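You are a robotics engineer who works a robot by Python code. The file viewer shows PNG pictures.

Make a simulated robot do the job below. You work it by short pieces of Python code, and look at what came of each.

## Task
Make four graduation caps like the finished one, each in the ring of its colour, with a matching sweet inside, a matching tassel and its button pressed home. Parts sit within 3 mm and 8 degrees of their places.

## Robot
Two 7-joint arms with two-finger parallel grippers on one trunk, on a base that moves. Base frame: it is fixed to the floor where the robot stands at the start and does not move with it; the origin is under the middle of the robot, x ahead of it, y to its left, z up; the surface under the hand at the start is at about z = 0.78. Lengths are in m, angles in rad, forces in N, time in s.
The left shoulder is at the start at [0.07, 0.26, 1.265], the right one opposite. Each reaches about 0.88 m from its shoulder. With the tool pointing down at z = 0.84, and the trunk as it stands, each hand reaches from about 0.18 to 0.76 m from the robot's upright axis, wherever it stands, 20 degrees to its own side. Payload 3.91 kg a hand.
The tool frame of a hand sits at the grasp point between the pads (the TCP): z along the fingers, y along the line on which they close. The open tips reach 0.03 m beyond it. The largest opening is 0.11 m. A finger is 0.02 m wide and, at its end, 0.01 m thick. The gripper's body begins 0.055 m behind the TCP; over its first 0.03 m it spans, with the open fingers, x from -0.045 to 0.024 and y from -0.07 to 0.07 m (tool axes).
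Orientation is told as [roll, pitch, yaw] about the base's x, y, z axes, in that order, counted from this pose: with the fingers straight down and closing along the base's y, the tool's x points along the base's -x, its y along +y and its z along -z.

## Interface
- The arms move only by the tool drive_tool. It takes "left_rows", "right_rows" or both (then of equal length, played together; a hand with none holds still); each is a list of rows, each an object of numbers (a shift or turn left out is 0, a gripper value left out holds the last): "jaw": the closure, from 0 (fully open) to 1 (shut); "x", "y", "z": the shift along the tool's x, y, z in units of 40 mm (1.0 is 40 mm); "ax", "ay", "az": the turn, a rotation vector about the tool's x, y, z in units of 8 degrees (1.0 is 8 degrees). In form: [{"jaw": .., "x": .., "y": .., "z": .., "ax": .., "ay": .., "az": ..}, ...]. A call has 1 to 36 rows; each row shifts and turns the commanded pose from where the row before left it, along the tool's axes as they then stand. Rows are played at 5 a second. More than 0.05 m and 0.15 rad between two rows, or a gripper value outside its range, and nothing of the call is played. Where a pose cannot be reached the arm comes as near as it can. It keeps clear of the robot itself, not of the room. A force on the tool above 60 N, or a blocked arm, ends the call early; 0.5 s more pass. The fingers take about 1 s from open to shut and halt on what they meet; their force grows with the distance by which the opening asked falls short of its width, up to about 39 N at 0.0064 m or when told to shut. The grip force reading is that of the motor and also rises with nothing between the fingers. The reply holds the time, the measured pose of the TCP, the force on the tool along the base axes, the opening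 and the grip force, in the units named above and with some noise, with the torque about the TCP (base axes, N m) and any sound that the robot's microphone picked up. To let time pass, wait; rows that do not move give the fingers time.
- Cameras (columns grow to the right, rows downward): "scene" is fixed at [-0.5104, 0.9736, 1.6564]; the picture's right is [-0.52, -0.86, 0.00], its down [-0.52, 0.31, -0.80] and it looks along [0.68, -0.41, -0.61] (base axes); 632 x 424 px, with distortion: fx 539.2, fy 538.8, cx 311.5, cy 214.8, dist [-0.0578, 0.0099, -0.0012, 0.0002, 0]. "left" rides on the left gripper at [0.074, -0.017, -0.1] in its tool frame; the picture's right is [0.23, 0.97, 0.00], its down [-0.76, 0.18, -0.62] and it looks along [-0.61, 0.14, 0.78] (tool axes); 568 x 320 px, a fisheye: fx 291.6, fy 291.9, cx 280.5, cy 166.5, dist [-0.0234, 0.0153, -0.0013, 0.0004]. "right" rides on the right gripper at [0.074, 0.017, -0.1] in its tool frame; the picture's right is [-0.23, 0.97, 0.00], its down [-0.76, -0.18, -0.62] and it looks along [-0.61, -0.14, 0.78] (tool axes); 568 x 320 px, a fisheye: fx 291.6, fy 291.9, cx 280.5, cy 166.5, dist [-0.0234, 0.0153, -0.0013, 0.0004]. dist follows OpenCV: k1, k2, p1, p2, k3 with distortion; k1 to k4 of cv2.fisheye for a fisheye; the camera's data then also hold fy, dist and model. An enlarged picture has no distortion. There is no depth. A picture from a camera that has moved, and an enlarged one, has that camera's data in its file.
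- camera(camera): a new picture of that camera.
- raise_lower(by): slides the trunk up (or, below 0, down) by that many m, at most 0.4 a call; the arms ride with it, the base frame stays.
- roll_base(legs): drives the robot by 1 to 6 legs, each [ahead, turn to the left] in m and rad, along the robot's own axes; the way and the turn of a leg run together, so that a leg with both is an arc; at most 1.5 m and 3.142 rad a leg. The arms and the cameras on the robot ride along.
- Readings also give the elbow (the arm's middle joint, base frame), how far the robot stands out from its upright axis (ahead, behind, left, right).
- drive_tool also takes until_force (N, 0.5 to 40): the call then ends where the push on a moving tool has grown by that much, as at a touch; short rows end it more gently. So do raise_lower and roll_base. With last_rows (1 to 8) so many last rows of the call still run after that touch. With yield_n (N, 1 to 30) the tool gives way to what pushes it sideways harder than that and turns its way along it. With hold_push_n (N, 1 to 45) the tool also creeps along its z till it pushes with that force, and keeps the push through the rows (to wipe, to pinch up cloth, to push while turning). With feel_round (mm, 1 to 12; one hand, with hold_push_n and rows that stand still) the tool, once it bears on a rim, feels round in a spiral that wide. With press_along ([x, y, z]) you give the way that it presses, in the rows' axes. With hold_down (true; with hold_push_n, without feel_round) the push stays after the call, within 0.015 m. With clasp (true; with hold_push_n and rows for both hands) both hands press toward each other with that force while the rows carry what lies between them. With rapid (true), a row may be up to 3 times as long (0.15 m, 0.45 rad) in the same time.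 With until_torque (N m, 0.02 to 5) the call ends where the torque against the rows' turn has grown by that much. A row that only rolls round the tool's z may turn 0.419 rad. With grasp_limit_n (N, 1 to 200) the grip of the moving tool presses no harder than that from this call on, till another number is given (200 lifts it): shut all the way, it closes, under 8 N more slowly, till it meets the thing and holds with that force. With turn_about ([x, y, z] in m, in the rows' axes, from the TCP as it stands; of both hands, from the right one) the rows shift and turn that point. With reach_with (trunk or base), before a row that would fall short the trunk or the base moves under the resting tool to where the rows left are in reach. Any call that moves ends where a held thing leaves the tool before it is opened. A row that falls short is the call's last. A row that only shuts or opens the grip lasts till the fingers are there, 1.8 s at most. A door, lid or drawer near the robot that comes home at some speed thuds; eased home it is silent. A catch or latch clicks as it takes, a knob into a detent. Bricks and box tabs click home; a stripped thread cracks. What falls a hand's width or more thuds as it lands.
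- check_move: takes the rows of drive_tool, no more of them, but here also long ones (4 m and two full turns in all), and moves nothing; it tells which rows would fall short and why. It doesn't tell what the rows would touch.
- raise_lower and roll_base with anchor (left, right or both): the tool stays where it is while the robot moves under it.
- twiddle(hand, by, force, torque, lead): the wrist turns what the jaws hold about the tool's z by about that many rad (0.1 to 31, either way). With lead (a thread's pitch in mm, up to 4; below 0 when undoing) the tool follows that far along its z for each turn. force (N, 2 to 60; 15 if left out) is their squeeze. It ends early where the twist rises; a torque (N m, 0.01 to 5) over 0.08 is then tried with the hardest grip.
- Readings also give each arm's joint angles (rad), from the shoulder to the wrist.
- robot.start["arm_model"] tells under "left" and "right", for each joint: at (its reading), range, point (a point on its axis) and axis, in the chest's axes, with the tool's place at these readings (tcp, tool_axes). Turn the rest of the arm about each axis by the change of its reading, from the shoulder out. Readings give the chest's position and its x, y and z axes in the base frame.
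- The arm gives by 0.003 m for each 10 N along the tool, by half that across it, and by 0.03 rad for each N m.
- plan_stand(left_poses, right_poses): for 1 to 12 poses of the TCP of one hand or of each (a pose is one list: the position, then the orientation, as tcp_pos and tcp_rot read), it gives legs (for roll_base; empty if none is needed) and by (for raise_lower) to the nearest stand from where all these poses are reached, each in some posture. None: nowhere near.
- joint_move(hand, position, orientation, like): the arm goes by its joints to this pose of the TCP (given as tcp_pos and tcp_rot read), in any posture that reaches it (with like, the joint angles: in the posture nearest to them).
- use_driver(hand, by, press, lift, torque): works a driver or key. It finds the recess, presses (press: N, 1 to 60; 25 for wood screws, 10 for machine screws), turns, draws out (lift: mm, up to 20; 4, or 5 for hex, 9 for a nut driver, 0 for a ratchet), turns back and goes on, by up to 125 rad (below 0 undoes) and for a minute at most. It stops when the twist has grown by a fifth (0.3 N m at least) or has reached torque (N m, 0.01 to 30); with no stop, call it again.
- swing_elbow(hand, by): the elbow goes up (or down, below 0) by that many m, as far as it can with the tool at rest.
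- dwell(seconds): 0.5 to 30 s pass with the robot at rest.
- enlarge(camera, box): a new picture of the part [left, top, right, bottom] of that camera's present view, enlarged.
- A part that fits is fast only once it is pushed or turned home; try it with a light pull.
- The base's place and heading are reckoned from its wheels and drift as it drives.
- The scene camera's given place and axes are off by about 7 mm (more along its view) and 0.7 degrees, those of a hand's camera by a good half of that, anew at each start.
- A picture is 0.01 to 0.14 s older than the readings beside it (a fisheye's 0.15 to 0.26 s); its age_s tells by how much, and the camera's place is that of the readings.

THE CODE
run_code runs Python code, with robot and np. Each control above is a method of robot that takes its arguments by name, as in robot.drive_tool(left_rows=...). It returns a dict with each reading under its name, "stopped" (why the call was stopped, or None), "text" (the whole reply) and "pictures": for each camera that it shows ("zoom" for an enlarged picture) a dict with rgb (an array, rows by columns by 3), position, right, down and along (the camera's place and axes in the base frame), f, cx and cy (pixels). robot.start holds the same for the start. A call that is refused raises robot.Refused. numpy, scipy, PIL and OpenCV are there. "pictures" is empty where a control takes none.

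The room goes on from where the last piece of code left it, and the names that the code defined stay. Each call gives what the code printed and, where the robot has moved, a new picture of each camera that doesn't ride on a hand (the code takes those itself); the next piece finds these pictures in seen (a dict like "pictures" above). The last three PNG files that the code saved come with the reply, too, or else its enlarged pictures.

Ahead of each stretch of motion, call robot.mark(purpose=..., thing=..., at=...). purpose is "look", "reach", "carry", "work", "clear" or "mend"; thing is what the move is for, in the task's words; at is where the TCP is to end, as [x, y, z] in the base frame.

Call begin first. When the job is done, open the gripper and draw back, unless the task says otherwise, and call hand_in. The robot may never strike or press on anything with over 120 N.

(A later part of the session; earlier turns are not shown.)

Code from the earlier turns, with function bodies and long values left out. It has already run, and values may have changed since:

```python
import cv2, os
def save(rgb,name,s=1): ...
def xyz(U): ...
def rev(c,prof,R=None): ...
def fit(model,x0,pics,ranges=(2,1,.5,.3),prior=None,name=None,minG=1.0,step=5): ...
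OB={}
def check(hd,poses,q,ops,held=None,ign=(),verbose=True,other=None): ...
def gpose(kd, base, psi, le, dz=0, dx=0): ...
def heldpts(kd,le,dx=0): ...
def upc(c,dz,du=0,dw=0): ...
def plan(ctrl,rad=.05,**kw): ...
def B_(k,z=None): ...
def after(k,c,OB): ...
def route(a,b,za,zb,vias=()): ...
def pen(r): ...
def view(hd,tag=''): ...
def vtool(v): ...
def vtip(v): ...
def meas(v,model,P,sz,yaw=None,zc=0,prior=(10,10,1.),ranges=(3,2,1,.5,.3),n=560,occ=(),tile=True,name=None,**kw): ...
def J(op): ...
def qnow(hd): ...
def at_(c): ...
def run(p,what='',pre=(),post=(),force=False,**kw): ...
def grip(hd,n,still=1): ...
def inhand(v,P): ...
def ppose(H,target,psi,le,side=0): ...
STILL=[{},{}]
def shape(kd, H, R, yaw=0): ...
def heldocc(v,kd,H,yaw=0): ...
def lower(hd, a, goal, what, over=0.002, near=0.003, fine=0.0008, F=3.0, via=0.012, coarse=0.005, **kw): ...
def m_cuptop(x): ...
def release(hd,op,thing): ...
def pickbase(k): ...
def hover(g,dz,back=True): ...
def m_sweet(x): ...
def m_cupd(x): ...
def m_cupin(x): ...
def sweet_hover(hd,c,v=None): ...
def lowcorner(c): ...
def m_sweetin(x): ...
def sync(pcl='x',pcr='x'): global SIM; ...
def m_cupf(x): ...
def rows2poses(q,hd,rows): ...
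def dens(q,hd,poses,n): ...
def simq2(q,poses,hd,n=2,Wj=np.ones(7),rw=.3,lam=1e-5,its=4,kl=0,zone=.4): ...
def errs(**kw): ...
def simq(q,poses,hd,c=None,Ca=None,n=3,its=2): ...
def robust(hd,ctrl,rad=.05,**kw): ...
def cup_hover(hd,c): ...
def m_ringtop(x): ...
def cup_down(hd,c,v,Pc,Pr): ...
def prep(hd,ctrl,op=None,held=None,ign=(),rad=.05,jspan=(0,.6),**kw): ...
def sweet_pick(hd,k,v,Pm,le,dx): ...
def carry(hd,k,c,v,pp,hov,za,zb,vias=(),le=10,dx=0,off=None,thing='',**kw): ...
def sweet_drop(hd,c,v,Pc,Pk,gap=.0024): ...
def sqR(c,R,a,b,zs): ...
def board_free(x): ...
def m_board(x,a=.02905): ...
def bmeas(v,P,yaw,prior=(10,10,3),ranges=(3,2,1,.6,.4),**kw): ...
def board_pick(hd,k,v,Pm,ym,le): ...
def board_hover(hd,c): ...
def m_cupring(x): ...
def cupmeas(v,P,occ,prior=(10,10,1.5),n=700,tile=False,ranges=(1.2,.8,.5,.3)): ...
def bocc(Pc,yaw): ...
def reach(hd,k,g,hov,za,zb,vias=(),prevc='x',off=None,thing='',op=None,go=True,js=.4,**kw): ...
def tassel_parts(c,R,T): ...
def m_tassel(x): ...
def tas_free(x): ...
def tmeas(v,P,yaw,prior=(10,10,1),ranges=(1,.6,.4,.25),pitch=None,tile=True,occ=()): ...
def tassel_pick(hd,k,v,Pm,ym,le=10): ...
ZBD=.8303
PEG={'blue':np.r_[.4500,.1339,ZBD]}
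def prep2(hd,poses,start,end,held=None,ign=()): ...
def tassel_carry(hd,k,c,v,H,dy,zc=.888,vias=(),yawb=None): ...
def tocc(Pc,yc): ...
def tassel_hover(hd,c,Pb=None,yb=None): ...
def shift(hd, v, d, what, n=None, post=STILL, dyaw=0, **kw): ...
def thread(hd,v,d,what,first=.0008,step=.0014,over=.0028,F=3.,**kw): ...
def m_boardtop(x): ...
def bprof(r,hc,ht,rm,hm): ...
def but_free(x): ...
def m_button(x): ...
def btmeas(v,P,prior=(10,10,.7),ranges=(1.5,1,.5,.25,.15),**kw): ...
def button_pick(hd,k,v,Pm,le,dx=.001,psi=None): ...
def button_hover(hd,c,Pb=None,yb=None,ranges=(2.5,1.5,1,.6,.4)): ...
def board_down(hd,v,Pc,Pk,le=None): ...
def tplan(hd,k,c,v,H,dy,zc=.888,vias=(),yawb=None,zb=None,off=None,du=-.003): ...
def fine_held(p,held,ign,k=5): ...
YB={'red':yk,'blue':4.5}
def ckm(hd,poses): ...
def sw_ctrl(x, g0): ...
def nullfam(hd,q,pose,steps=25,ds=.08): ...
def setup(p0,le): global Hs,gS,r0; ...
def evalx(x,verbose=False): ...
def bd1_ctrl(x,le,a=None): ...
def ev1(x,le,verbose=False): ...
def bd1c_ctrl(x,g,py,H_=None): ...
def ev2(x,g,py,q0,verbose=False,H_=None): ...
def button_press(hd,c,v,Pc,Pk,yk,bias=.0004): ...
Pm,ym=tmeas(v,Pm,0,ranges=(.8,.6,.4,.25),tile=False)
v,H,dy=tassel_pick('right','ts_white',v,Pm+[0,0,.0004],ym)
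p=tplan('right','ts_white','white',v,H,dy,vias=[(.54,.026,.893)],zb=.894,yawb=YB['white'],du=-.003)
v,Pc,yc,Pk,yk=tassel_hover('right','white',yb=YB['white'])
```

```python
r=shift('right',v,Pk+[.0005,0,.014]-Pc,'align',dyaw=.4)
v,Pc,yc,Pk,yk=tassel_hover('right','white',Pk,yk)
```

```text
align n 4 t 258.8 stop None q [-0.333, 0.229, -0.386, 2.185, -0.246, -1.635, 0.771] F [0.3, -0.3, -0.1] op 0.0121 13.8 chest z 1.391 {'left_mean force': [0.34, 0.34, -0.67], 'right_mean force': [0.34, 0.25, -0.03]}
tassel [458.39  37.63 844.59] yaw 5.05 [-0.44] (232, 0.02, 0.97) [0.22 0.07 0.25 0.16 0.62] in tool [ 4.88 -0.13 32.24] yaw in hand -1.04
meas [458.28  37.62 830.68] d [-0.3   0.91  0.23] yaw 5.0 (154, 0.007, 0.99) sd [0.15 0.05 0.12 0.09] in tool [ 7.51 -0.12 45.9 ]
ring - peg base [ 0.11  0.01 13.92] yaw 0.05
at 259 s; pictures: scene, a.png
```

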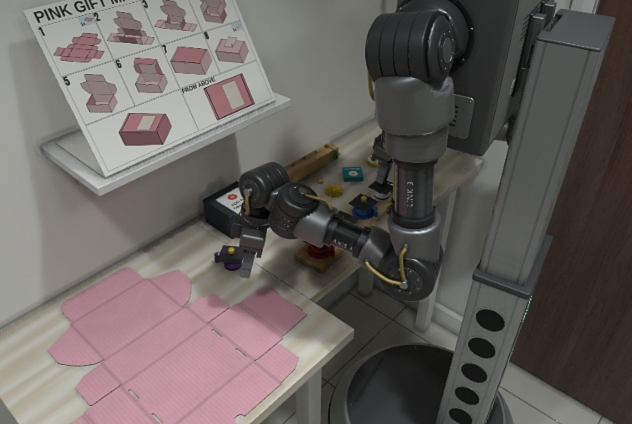

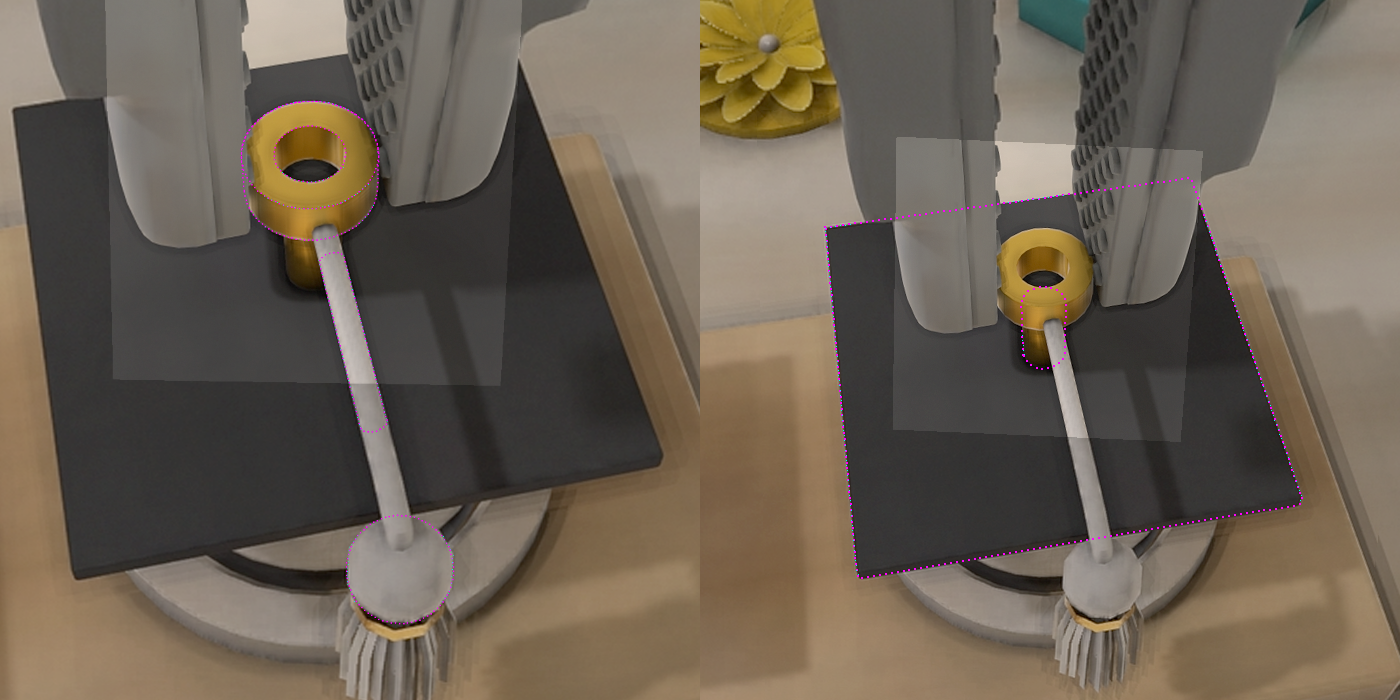

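```python
r=thread('right',v,Pk+[.0004,0,0]-Pc,'thread',first=.0008,step=.0014)
v,Pc,yc,Pk,yk=tassel_hover('right','white',Pk,yk)
```

```text
thread n 15 t 262.4 stop stopped in row 15 (right hand): the force on the tool changed by as much as was asked; the commanded pose now lies on the row's line, as far along as the tool got q [-0.325, 0.251, -0.408, 2.14, -0.253, -1.59, 0.808] F [0.5, -0.4, 1.6] op 0.0121 13.8 chest z 1.3909 {'stopped in row 15 (right hand)': "the force on the tool changed by as much as was asked; the commanded pose now lies on the row's line, as far along as the tool got"}
   moved [  0.8   0.6 -14.1] wanted [  0.3  -0.  -13.9]
tassel [459.42  37.46 831.77] yaw 5.07 [-0.49] (186, 0.02, 0.95) [0.22 0.08 0.24 0.17 0.77] in tool [ 4.85 -0.12 32.28] yaw in hand -1.00
meas [458.64  37.6  831.85] d [ 0.36 -0.02  1.17] yaw 4.88 (142, 0.005, 1.0) sd [0.15 0.06 0.11 0.1 ] in tool [ 5.59  0.1  32.07]
ring - peg base [ 0.78 -0.14 -0.08] yaw 0.19
at 262 s; pictures: scene, a.png
```

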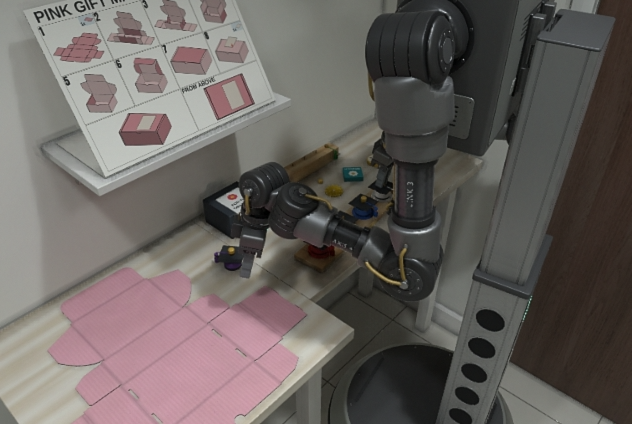

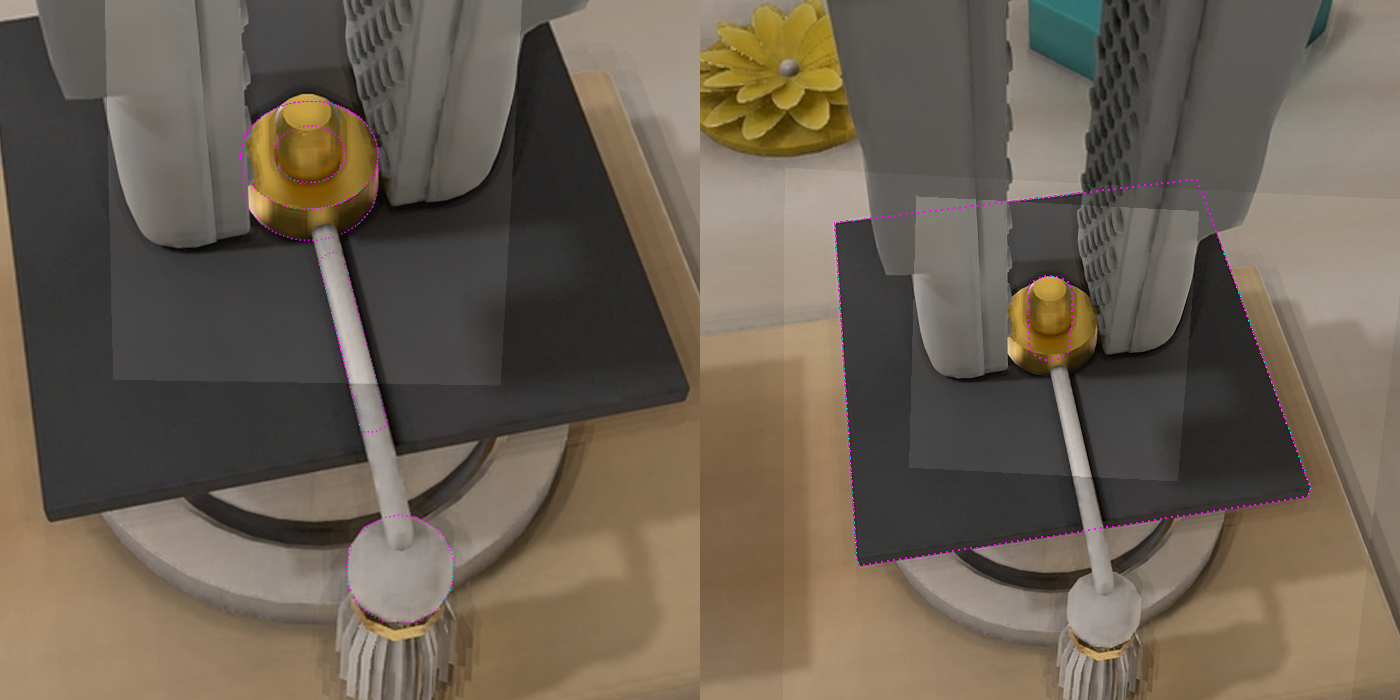

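```python
r=release('right',.032,'white tassel'); after('ts_white','white',OB)
v,Pc,yc,Pk,yk=tassel_hover('right','white',Pk,yk); PEG['white']=(PEG['white']+Pk)/2; YB['white']=yk
for psi,le in ((5,5),(5,9)):
    g=gpose('bt',pickbase('bt4'),psi,le,dx=.002); hov=hover(g,.025)
    p=reach('right','bt4',g,hov,.86,.845,prevc='x',go=False)
    pp=gpose('bt',B_('r_white',ZBD+.005),5,le,dx=.002)
    r2=check('right',plan([hov,g]+route(g,upc(pp,.014),.84,.862)[1:]+[pp],.03,vmax=.03),p['Q'][-1],.015,None,('bt4','Pwhite','Twhite'))
```

```text
open n 1 t 262.9 stop None q [-0.325, 0.251, -0.408, 2.142, -0.253, -1.59, 0.808] F [0.2, -0.6, 0.4] op 0.0321 0.3 chest z 1.391 {'left_mean force': [0.1, -0.34, 0.07], 'right_mean force': [-0.24, 0.02, 1.1]}
tassel [459.33  37.49 831.73] yaw 5.05 [-0.3] (272, 0.016, 0.97) [0.21 0.06 0.24 0.14 0.72] in tool [ 4.81 -0.01 32.32] yaw in hand -1.03
meas [458.66  37.59 831.79] d [ 0.02 -0.01 -0.06] yaw 4.87 (131, 0.01, 0.98) sd [0.14 0.07 0.13 0.18] in tool [ 5.44  0.16 32.15]
ring - peg base [ 0.67 -0.11 -0.06] yaw 0.18
  n 10 e 0.0000 marg 0.26 (j6@5) dq 0.12 arm 0.075 self hand (0.093, 'backwall', 8) obj (0.01, 'Bwhite', 0) held  other 0.30 q [ 0.14 -0.01 -0.2   1.54 -0.17 -1.6   0.47]
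  robust [('backwall', 0.105, array([ 0.1, -0. , -0.2,  1.5, -0.2, -1.6,  0.5])), ('backwall', 0.105, array([ 0.1, -0. , -0.2,  1.5, -0.2, -1.6,  0.5])), ('backwall', 0.105, array([ 0.1, -0. , -0.2,  1.5, -0.1, -1.6,  0.4]))]
  n 4 e 0.0000 marg 0.40 (j2@0) dq 0.03 arm 0.077 self hand (0.092, 'backwall', 1) obj (0.02, 'flower', 2) held  other 0.32 q [ 0.15  0.   -0.22  1.46 -0.16 -1.52  0.48]
  n 12 e 0.0000 marg 0.22 (j6@7) dq 0.12 arm 0.075 self hand (0.092, 'backwall', 1) obj (0.007, 'Bwhite', 11) held  other 0.30 q [-0.34  0.11 -0.28  2.13 -0.21 -1.7   0.61]
  n 9 e 0.0000 marg 0.30 (j6@3) dq 0.12 arm 0.083 self hand (0.1, 'backwall', 7) obj (0.011, 'Bwhite', 0) held  other 0.30 q [ 0.11  0.03 -0.25  1.59 -0.19 -1.54  0.53]
  robust [('backwall', 0.121, array([ 0.1,  0. , -0.2,  1.6, -0.2, -1.5,  0.5])), ('backwall', 0.121, array([ 0.1,  0. , -0.2,  1.6, -0.2, -1.5,  0.6])), ('backwall', 0.121, array([ 0.1,  0. , -0.3,  1.6, -0.1, -1.5,  0.5]))]
  n 4 e 0.0000 marg 0.44 (j2@0) dq 0.03 arm 0.087 self hand (0.098, 'backwall', 2) obj (0.019, 'flower', 2) held  other 0.31 q [ 0.12  0.05 -0.27  1.5  -0.17 -1.46  0.55]
  n 12 e 0.0000 marg 0.29 (j6@7) dq 0.11 arm 0.083 self hand (0.098, 'backwall', 1) obj (0.007, 'Bwhite', 11) held  other 0.30 q [-0.34  0.21 -0.37  2.15 -0.24 -1.62  0.77]
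at 263 s; pictures: scene, a.png
```

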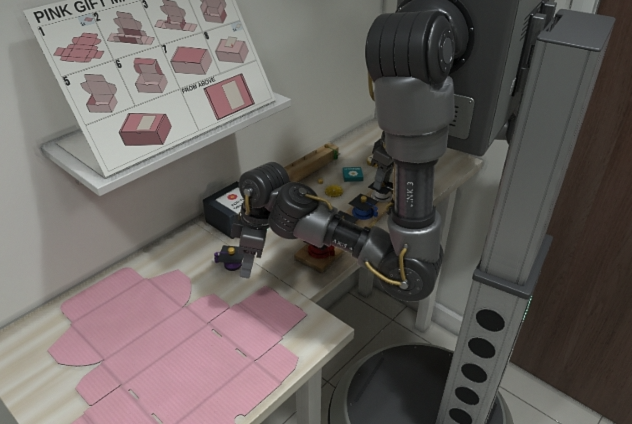

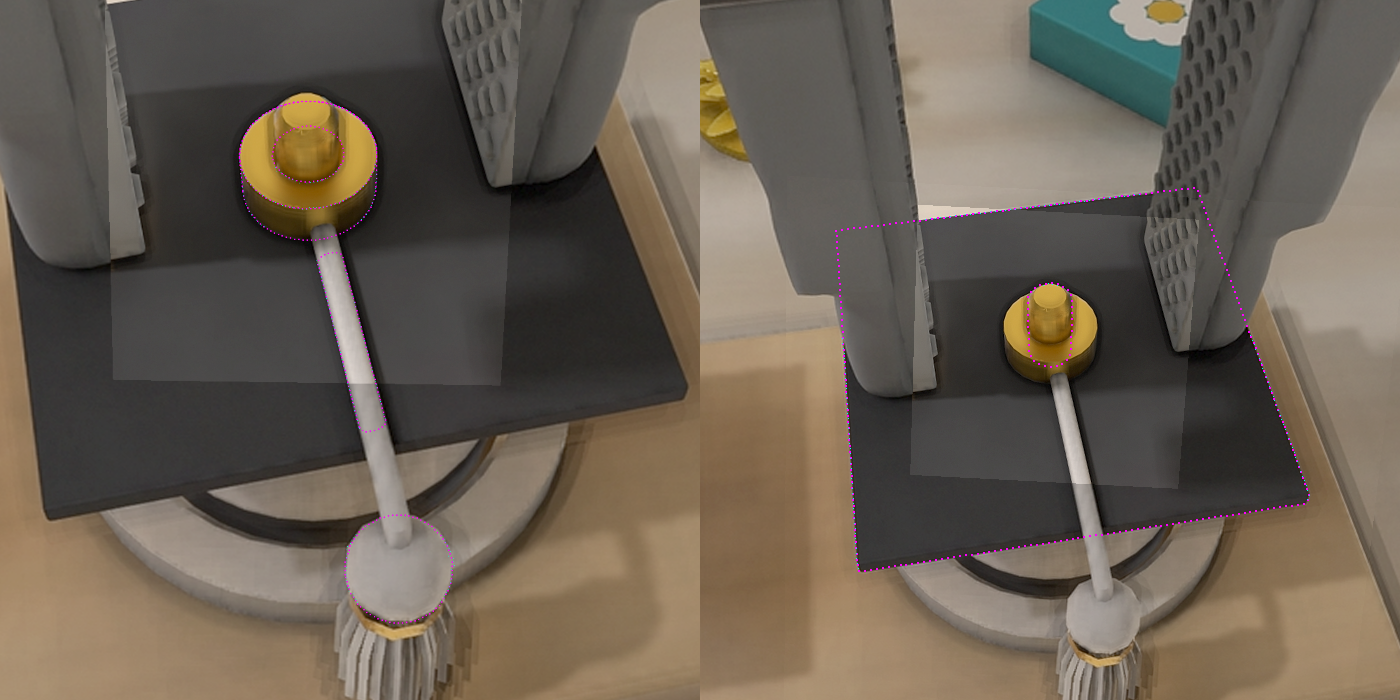

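```python
g=gpose('bt',pickbase('bt4'),5,6,dx=.0015); hov=hover(g,.025)
r=reach('right','bt4',g,hov,.862,.845,prevc='x',thing='button for the white cap')
v=view('right'); Pm=btmeas(v,pickbase('bt4'),prior=(10,10,1.5),ranges=(3,2,1,.5,.25,.15),name='a.png')
```

```text
n 10 e 0.0000 marg 0.27 (j6@5) dq 0.12 arm 0.077 self hand (0.095, 'backwall', 8) obj (0.01, 'Bwhite', 0) held  other 0.30 q [ 0.13  0.   -0.21  1.56 -0.17 -1.59  0.48]
  robust [('backwall', 0.11, array([ 0.1,  0. , -0.2,  1.6, -0.2, -1.6,  0.5])), ('backwall', 0.11, array([ 0.1,  0. , -0.2,  1.6, -0.2, -1.6,  0.5])), ('backwall', 0.11, array([ 0.1,  0. , -0.2,  1.6, -0.1, -1.6,  0.4]))]
  n 4 e 0.0000 marg 0.40 (j2@0) dq 0.03 arm 0.079 self hand (0.094, 'backwall', 1) obj (0.019, 'flower', 3) held  other 0.32 q [ 0.14  0.01 -0.23  1.47 -0.16 -1.5   0.49]
reach n 12 t 265.4 stop None q [0.131, 0.0, -0.213, 1.562, -0.157, -1.588, 0.461] F [0.5, -0.2, -0.2] op 0.0321 0.0 chest z 1.391 {'left_mean force': [-0.24, -0.15, 0.37], 'right_mean force': [-0.14, -0.46, -0.07]}
   end err mm [ 0.6 -0.  -0.7] deg [ 0.44 -0.03  0.03] dq vs sim [-0.   -0.   -0.    0.    0.02 -0.   -0.02]
meas [646.46  80.15 777.82] d [-0.68 -1.76  0.02] yaw None (370, 0.025, 0.99) sd [0.21 0.04 0.35] in tool [ 4.41 -0.7  56.36]
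at 265 s; pictures: scene, a.png
```

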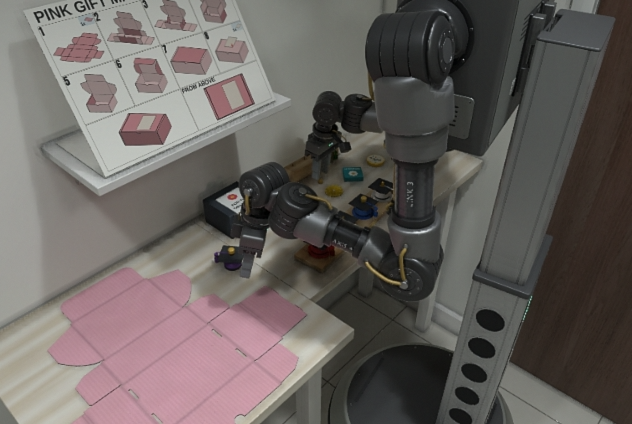

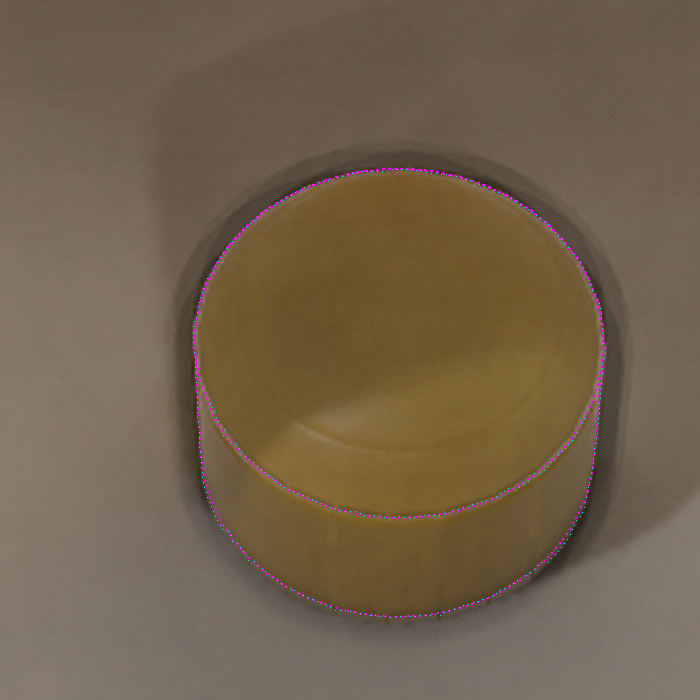

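```python
v,H=button_pick('right','bt4',v,Pm,6,dx=.0015); print(H*1e3)
```

```text
n 5 e 0.0000 marg 0.40 (j2@0) dq 0.03 arm 0.079 self hand (0.094, 'backwall', 0) obj (0.018, 'flower', 3) held  other 0.32 q [ 0.14  0.01 -0.23  1.48 -0.15 -1.51  0.47]
down n 6 t 266.9 stop None q [0.134, 0.01, -0.23, 1.484, -0.147, -1.511, 0.469] F [-0.4, -0.2, 0.3] op 0.0321 0.2 chest z 1.391 {}
   end err mm [-0.4  1.5  0.5] deg [-0.16 -0.02 -0.01] dq vs sim [-0.   -0.   -0.    0.01  0.   -0.01  0.  ]
grip n 2 t 267.8 stop None q [0.134, 0.01, -0.23, 1.482, -0.147, -1.511, 0.469] F [0.7, 0.3, 0.1] op 0.0137 39.2 chest z 1.391 {'left_mean force': [0.07, -0.08, 0.15], 'right_mean force': [0.0, -0.46, 0.03]}
wanted [ 2.0144 -0.     32.6492]
meas [646.55  81.48 777.15] d [ 0.41 -0.23  0.05] yaw None (193, 0.032, 0.99) sd [0.27 0.08 0.4 ] in tool [ 1.63 -0.27 32.64]
low corner above table 1.7603885788308737
[ 1.6282 -0.2656 32.6359]
at 268 s; pictures: scene, b.png
```

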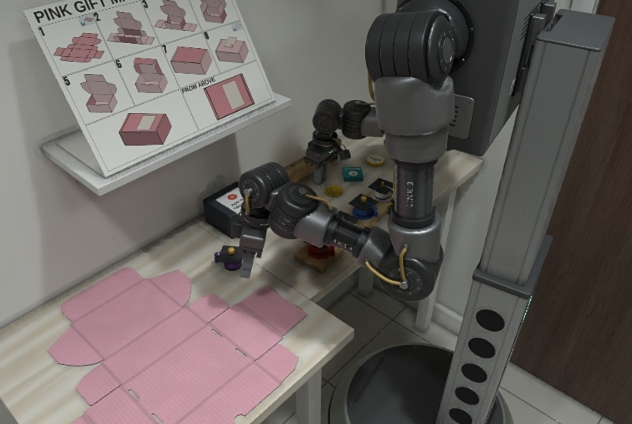

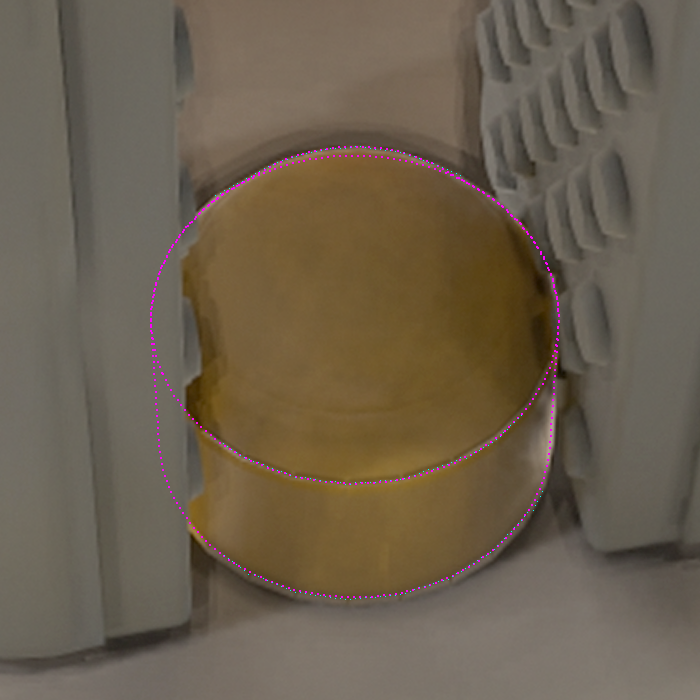

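```python
pp=ppose(H,PEG['white']+[0,0,.0053],5,vtip(v)[4]); hv=upc(pp,.0115)
ctrl=route(vtip(v),hv,.84,hv[2]+.009)
p=prep('right',ctrl,held=heldpts('bt',6,.0015),ign=('bt4',),rad=.03,vmax=.03); rb=robust('right',ctrl,.03,vmax=.03); assert rb>.015
robot.mark(purpose='carry',thing='button onto the peg of the white cap',at=at_(pp)); r=run(p,'carry',post=STILL)
v,Pc,Pk,yk=button_hover('right','white',PEG['white'],YB['white'])
```

```text
n 11 e 0.0000 marg 0.24 (j6@7) dq 0.12 arm 0.077 self hand (0.094, 'backwall', 0) obj (0.01, 'Pwhite', 10) held (0.007, 'Pwhite', 10) other 0.30 q [-0.34  0.13 -0.31  2.17 -0.19 -1.72  0.61]
  robust [('backwall', 0.109, array([-0.3,  0.1, -0.3,  2.2, -0.2, -1.7,  0.6])), ('backwall', 0.109, array([-0.3,  0.1, -0.3,  2.2, -0.3, -1.7,  0.6])), ('backwall', 0.109, array([-0.3,  0.2, -0.3,  2.2, -0.1, -1.7,  0.6]))]
carry n 13 t 270.4 stop None q [-0.342, 0.126, -0.302, 2.182, -0.206, -1.723, 0.63] F [-0.9, 0.1, 0.0] op 0.0137 38.9 chest z 1.3905 {'left_mean force': [-0.38, 0.01, 0.29], 'right_mean force': [-0.14, -0.38, -0.04]}
   end err mm [ 0.  -0.1  0.4] deg [-0.02  0.24  0.11] dq vs sim [-0.   -0.    0.    0.01 -0.02 -0.    0.02]
meas [459.69  37.07 847.58] d [ 0.    0.04 -0.01] yaw None (192, 0.033, 1.0) sd [0.18 0.07 0.25] in tool [ 1.62 -0.23 32.64]
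meas [459.92  36.66 830.27] d [ 0.94 -1.08 -0.96] yaw 4.98 (131, 0.011, 1.0) sd [0.23 0.09 0.14 0.11] in tool [ 3.29 -0.69 49.87]
button - peg base [-0.23  0.41 17.31]
at 270 s; pictures: scene, a.png
```

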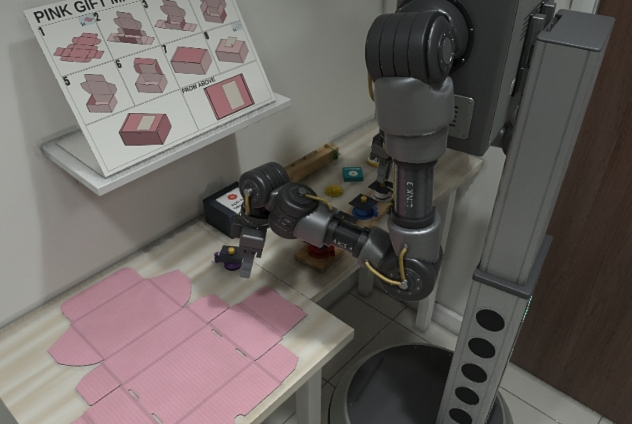

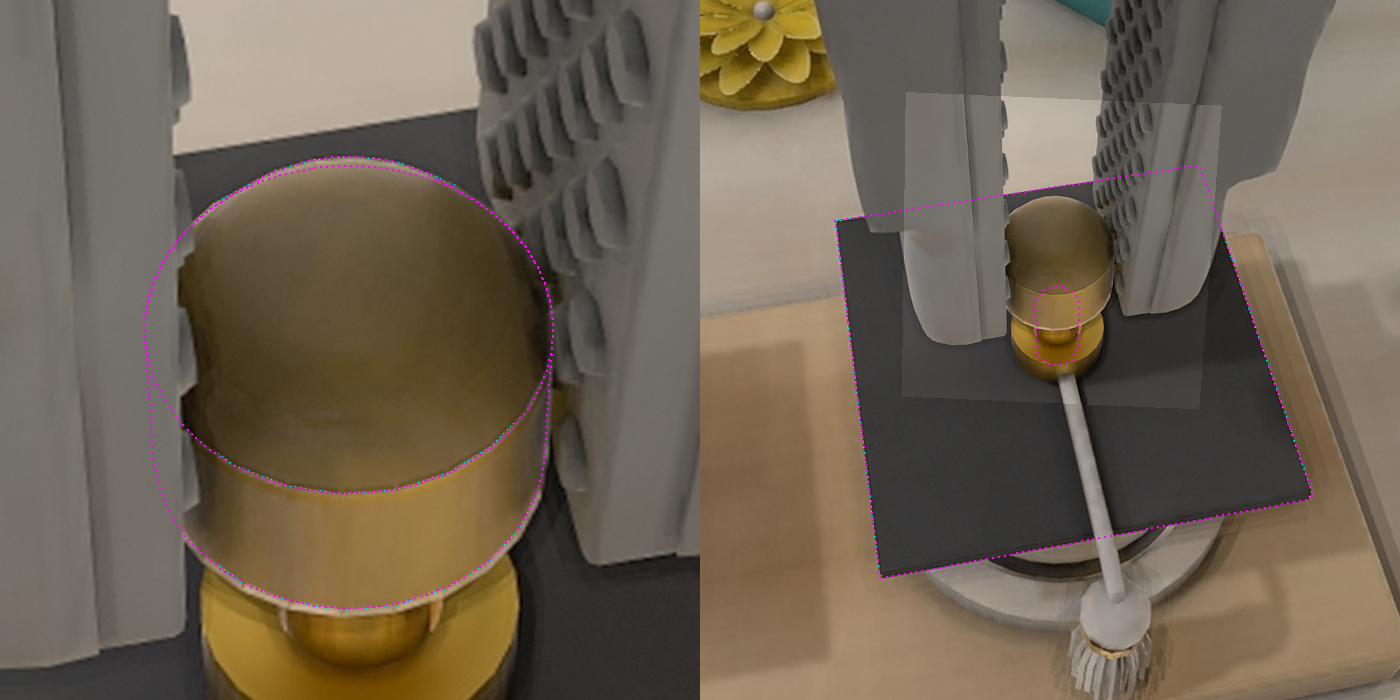

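```python
r=shift('right',v,Pk+[.0005,0,.0138]-Pc,'align')
v,Pc,Pk,yk=button_hover('right','white',Pk,yk)
```

```text
align n 3 t 271.1 stop None q [-0.342, 0.127, -0.3, 2.171, -0.206, -1.712, 0.628] F [-0.6, 0.0, 1.1] op 0.0137 39.5 chest z 1.3894 {'left_mean force': [0.31, -0.78, 0.2], 'right_mean force': [-0.3, 0.2, -0.37]}
meas [458.37  37.21 843.94] d [-0.01  0.05  0.  ] yaw None (192, 0.033, 1.0) sd [0.18 0.07 0.25] in tool [ 1.63 -0.22 32.63]
meas [458.04  37.91 830.03] d [-1.88  1.24 -0.24] yaw 4.93 (134, 0.009, 1.0) sd [0.18 0.07 0.13 0.1 ] in tool [ 3.39  0.48 46.44]
button - peg base [ 0.32 -0.7  13.91]
at 271 s; pictures: scene, a.png
```

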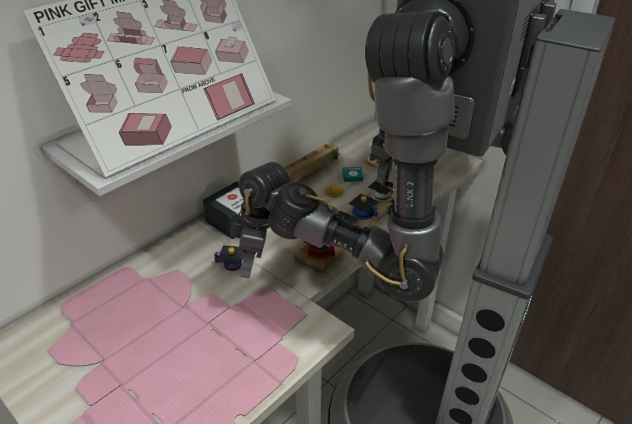

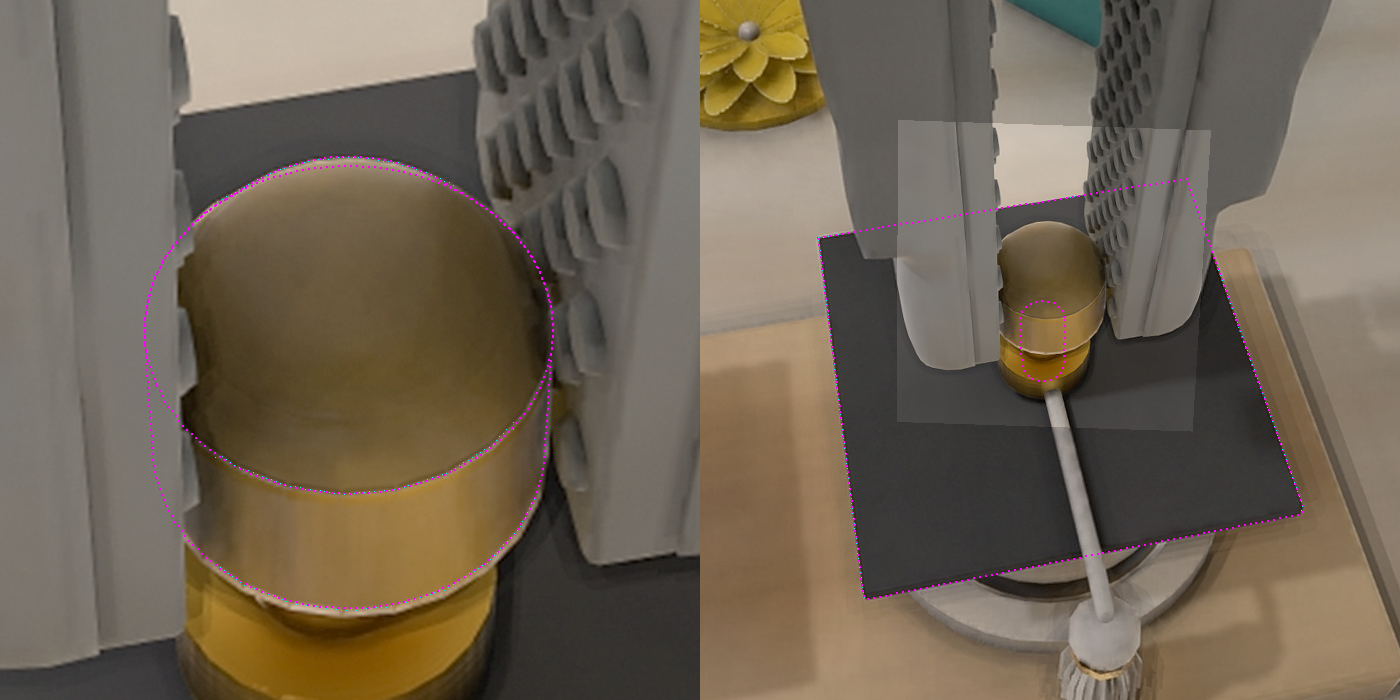

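```python
r,v,Pc,Pk,yk=button_press('right','white',v,Pc,Pk+[0,-.00025,0],yk,bias=.0005)
```

```text
press n 14 t 274.4 stop stopped in row 14 (right hand): the force on the tool changed by as much as was asked; the commanded pose now lies on the row's line, as far along as the tool got q [-0.339, 0.136, -0.311, 2.143, -0.209, -1.682, 0.648] F [-0.2, -0.2, 2.1] op 0.0137 39.0 chest z 1.3894 {'heard': 'snap', 'stopped in row 14 (right hand)': "the force on the tool changed by as much as was asked; the commanded pose now lies on the row's line, as far along as the tool got"}
   moved [ 1.1  1.3 -9.1] wanted [ 0.2  0.4 -8.8]
meas [458.83  38.13 834.5 ] d [-0.01  0.03  0.01] yaw None (190, 0.043, 1.0) sd [0.18 0.07 0.26] in tool [ 1.63 -0.24 32.62]
meas [458.06  38.12 829.54] d [ 0.01  0.46 -0.48] yaw 4.94 (144, 0.011, 0.98) sd [0.15 0.06 0.13 0.11] in tool [ 2.92 -0.19 37.47]
button - peg base [0.77 0.01 4.95]
at 274 s; pictures: scene, a.png
```

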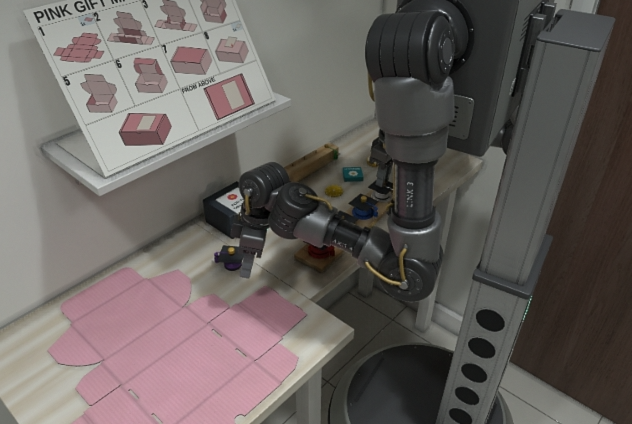

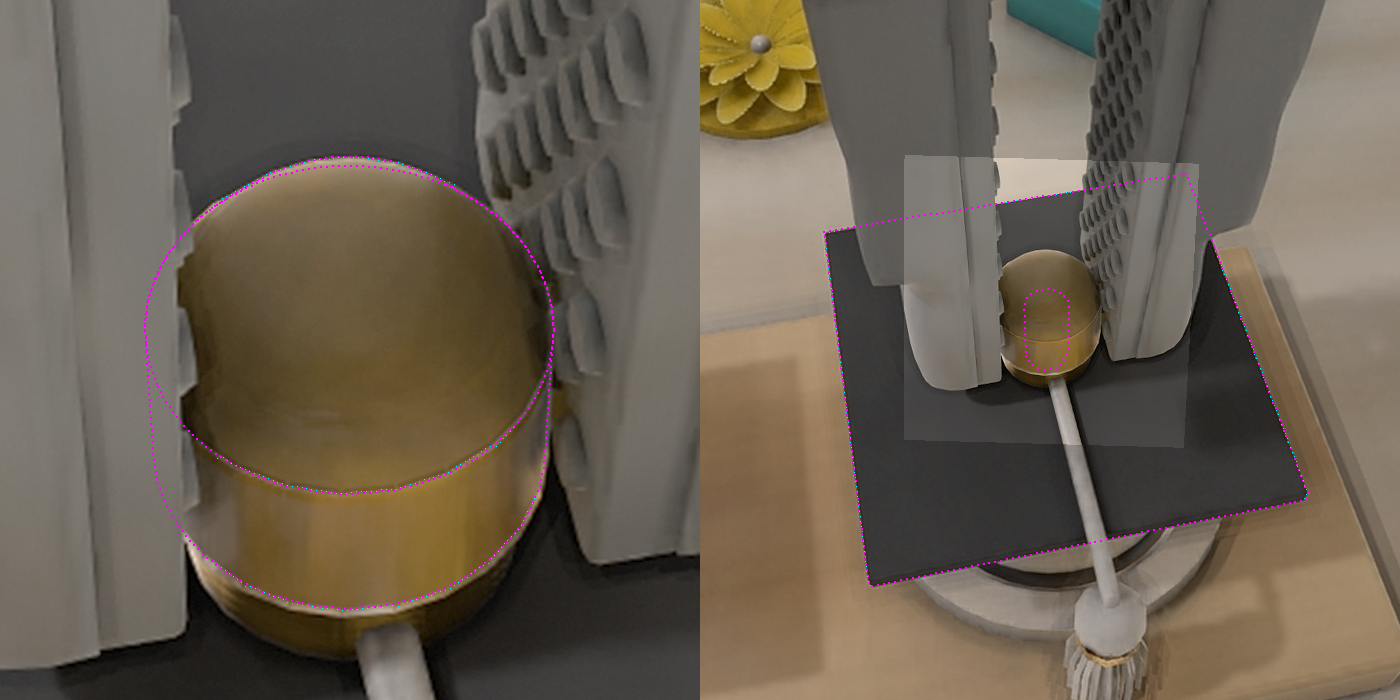

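```python
t,R=vtool(v); Hk=inhand(v,Pk)
r=release('right',.034,'button'); after('bt4','white',OB)
v=view('right'); t,R=vtool(v); v,Pc,Pk,yk=button_hover('right','white',t+R@Hk,yk); i0=cv2.resize(fit.ims[0],(700,700))
Pc2,yc2=tmeas(v,Pk+[.0006,0,0],yk,pitch=2,prior=(.5,.5,.3),ranges=(1,.6,.4,.25),occ=[xyz(rev(Pc,[(.0082,-.002),(.0082,.012)]))]); save(np.hstack([i0,cv2.resize(fit.ims[0],(700,700))]),'b.png'); print('tassel vs board',yc2-yk)
P0=pickbase('ts_green')+[-.001,0,0]
g=gpose('ts',P0,0,10,dx=.004); hov=hover(g,.02)
r=reach('right','ts_green',g,hov,.87,.854,prevc='x',thing='green tassel',js=.3)
v=view('right'); Pm,ym=tmeas(v,P0,0,ranges=(3,2,1,.6,.4,.25)); Pm,ym=tmeas(v,Pm,0,ranges=(.8,.6,.4,.25),tile=False); save(fit.ims[0],'a.png',.8)
```

```text
open n 1 t 275.2 stop None q [-0.339, 0.138, -0.311, 2.143, -0.209, -1.682, 0.649] F [-0.2, 0.5, -0.5] op 0.0338 0.2 chest z 1.3894 {'left_mean force': [-0.1, -0.21, -0.01], 'right_mean force': [0.19, -0.11, 0.37]}
meas [459.04  37.83 834.6 ] d [ 0.27 -0.29  0.19] yaw None (361, 0.053, 0.99) sd [0.17 0.04 0.24] in tool [ 1.36 -0.58 32.47]
meas [458.19  37.97 829.65] d [ 0.19 -0.16  0.18] yaw 5.0 (118, 0.007, 1.0) sd [0.15 0.08 0.16 0.21] in tool [ 2.72 -0.36 37.3 ]
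button - peg base [ 0.86 -0.14  4.95]
tassel [458.88  37.95 829.67] yaw 5.26 [-0.07] (107, 0.018, 0.97) [0.21 0.13 0.29 0.3  1.5 ] in tool [ 2.04 -0.45 37.36] yaw in hand 0.33
tassel vs board 0.26074895979164125
  n 12 e 0.0000 marg 0.23 (j6@2) dq 0.10 arm 0.041 backwall hand (0.026, 'backwall', 11) obj (0.009, 'Pwhite', 0) held  other 0.31 q [ 0.23  0.04  0.1   1.53 -0.09 -1.59  0.17]
  robust [('backwall', 0.041, array([ 0.2,  0. ,  0.1,  1.5, -0.1, -1.6,  0.2])), ('backwall', 0.041, array([ 0.2,  0. ,  0.1,  1.5, -0.1, -1.6,  0.2])), ('backwall', 0.041, array([ 0.2,  0. ,  0.1,  1.5, -0. , -1.6,  0.1]))]
  n 3 e 0.0000 marg 0.44 (j6@0) dq 0.03 arm 0.039 backwall hand (0.023, 'backwall', 1) obj (0.084, 'brooch', 2) held  other 0.37 q [ 0.23  0.04  0.1   1.46 -0.09 -1.52  0.18]
reach n 14 t 278.2 stop None q [0.227, 0.035, 0.106, 1.541, -0.073, -1.599, 0.15] F [0.6, -0.3, 0.2] op 0.0275 0.1 chest z 1.3894 {'left_mean force': [-0.1, 0.24, 0.31], 'right_mean force': [-0.06, 0.22, 0.12]}
   end err mm [-0.5 -2.1  1.3] deg [ 0.02 -0.06  0.09] dq vs sim [-0.   -0.    0.    0.01  0.02 -0.01 -0.02]
tassel [726.8  -37.37 817.28] yaw -0.19 [] (315, 0.018, 0.95) [0.27 0.05 0.43 0.11] in tool [ 6.25  2.07 53.91] yaw in hand -0.19
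tassel [726.94 -37.39 817.05] yaw -0.19 [] (315, 0.021, 0.97) [0.28 0.05 0.44 0.11] in tool [ 6.15  2.04 54.16] yaw in hand -0.18
at 278 s; pictures: scene, b.png, a.png
```

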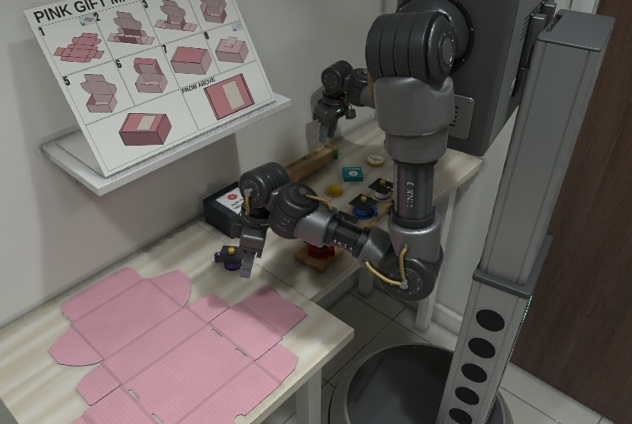

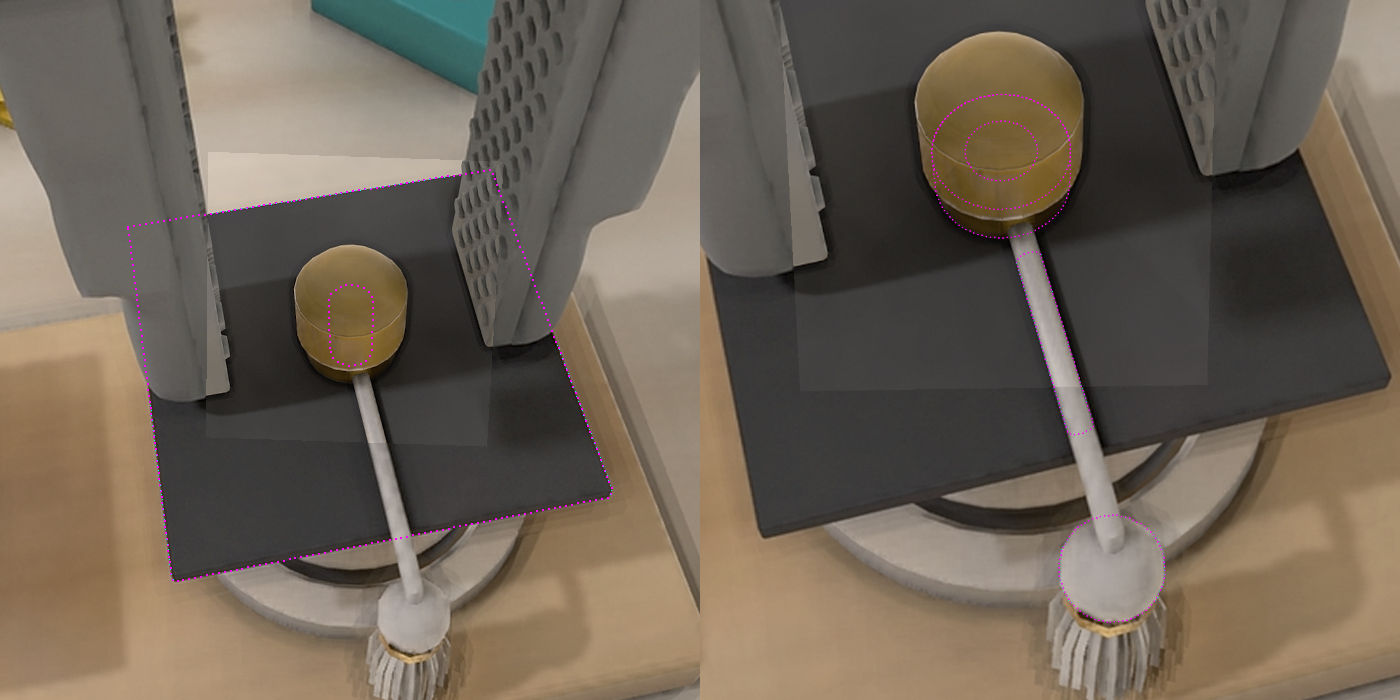

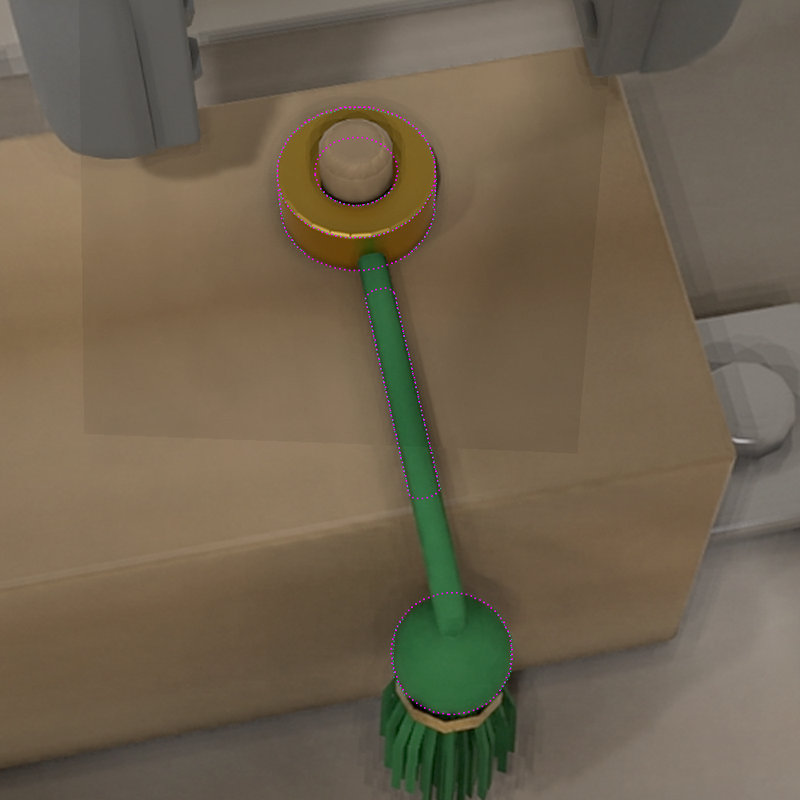

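```python
v,H,dy=tassel_pick('right','ts_green',v,Pm+[0,0,.0005],ym); print(H*1e3,dy)
for vias,zb in (([(.56,.17,.886)],.889),([(.55,.20,.89)],.892),([(.53,.15,.89)],.888)):
    p=tplan('right','ts_green','green',v,H,dy,vias=vias,zb=zb,yawb=YB['green']); print(p['ok'],fine_held(p,heldpts('ts',10,.004),('ts_green','stand'))); rb=robust('right',p['ctrl'])
```

```text
n 6 e 0.0000 marg 0.42 (j6@0) dq 0.02 arm 0.040 backwall hand (0.024, 'backwall', 2) obj (0.084, 'brooch', 4) held  other 0.37 q [ 0.23  0.04  0.09  1.46 -0.07 -1.52  0.16]
down n 7 t 279.9 stop None q [0.23, 0.04, 0.094, 1.471, -0.068, -1.531, 0.157] F [0.3, -0.4, 1.6] op 0.0275 0.2 chest z 1.3895 {}
   end err mm [0.5 2.  1.1] deg [0.21 0.02 0.08] dq vs sim [ 0.   -0.   -0.    0.01 -0.   -0.01 -0.  ]
grip n 2 t 281.4 stop None q [0.229, 0.042, 0.086, 1.471, -0.063, -1.529, 0.166] F [0.2, -0.8, 3.3] op 0.0125 12.7 chest z 1.3895 {'left_mean force': [-0.07, 0.1, -0.1], 'right_mean force': [-0.08, -0.02, 2.52]}
wanted [ 4.547   0.     32.4847]
tassel [726.44 -35.73 817.51] yaw 0.23 [] (236, 0.023, 0.96) [0.3  0.07 0.41 0.16] in tool [ 5.42 -0.14 32.62] yaw in hand 0.60
low corner above stand 1.7908415934917432
[ 5.4196 -0.1421 32.6192] 0.6026934777800491
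  n 17 e 0.0000 marg 0.12 (j6@13) dq 0.11 arm 0.039 backwall hand (0.023, 'backwall', 0) obj (0.023, 'Bgreen', 16) held (0.006, 'Bgreen', 15) other 0.12 q [ 0.11  0.09 -1.07  1.88 -0.09 -1.79  1.27]
True {'Pgreen': (0.0093, array([0.443, 0.23 , 0.855])), 'Bgreen': (0.0059, array([0.443, 0.23 , 0.864])), 'Cgreen': (0.0138, array([0.443, 0.23 , 0.864]))}
  robust [('backwall', 0.039, array([ 0.1,  0.1, -1.1,  1.9, -0.1, -1.8,  1.3])), ('backwall', 0.039, array([ 0.1,  0.1, -1. ,  1.9, -0.2, -1.8,  1.3])), ('backwall', 0.039, array([ 0.1,  0.1, -1.1,  1.9, -0. , -1.8,  1.2]))]
  n 17 e 0.0000 marg 0.11 (j6@13) dq 0.11 arm 0.039 backwall hand (0.023, 'backwall', 0) obj (0.023, 'Bgreen', 16) held (0.006, 'Bgreen', 15) other 0.12 q [ 0.12  0.09 -1.08  1.88 -0.07 -1.79  1.26]
True {'Pgreen': (0.0093, array([0.443, 0.23 , 0.855])), 'Bgreen': (0.0059, array([0.443, 0.23 , 0.868])), 'Cgreen': (0.0138, array([0.443, 0.23 , 0.863]))}
  robust [('backwall', 0.039, array([ 0.1,  0.1, -1.1,  1.9, -0.1, -1.8,  1.3])), ('backwall', 0.039, array([ 0.1,  0.1, -1. ,  1.9, -0.1, -1.8,  1.3])), ('backwall', 0.039, array([ 0.1,  0.1, -1.1,  1.9, -0. , -1.8,  1.2]))]
  n 17 e 0.0000 marg 0.12 (j6@13) dq 0.12 arm 0.039 backwall hand (0.023, 'backwall', 0) obj (0.023, 'Bgreen', 16) held (0.006, 'Bgreen', 15) other 0.12 q [ 0.1   0.08 -1.04  1.88 -0.16 -1.79  1.3 ]
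True {'Bgreen': (0.0059, array([0.443, 0.23 , 0.868])), 'Cgreen': (0.0138, array([0.443, 0.23 , 0.863])), 'Pgreen': (0.0093, array([0.443, 0.23 , 0.855]))}
  robust [('backwall', 0.039, array([ 0.1,  0.1, -1. ,  1.9, -0.1, -1.8,  1.3])), ('backwall', 0.039, array([ 0.1,  0.1, -1. ,  1.9, -0.2, -1.8,  1.3])), ('backwall', 0.039, array([ 0.1,  0.1, -1.1,  1.9, -0.1, -1.8,  1.3]))]
at 281 s; pictures: scene, a.png
```

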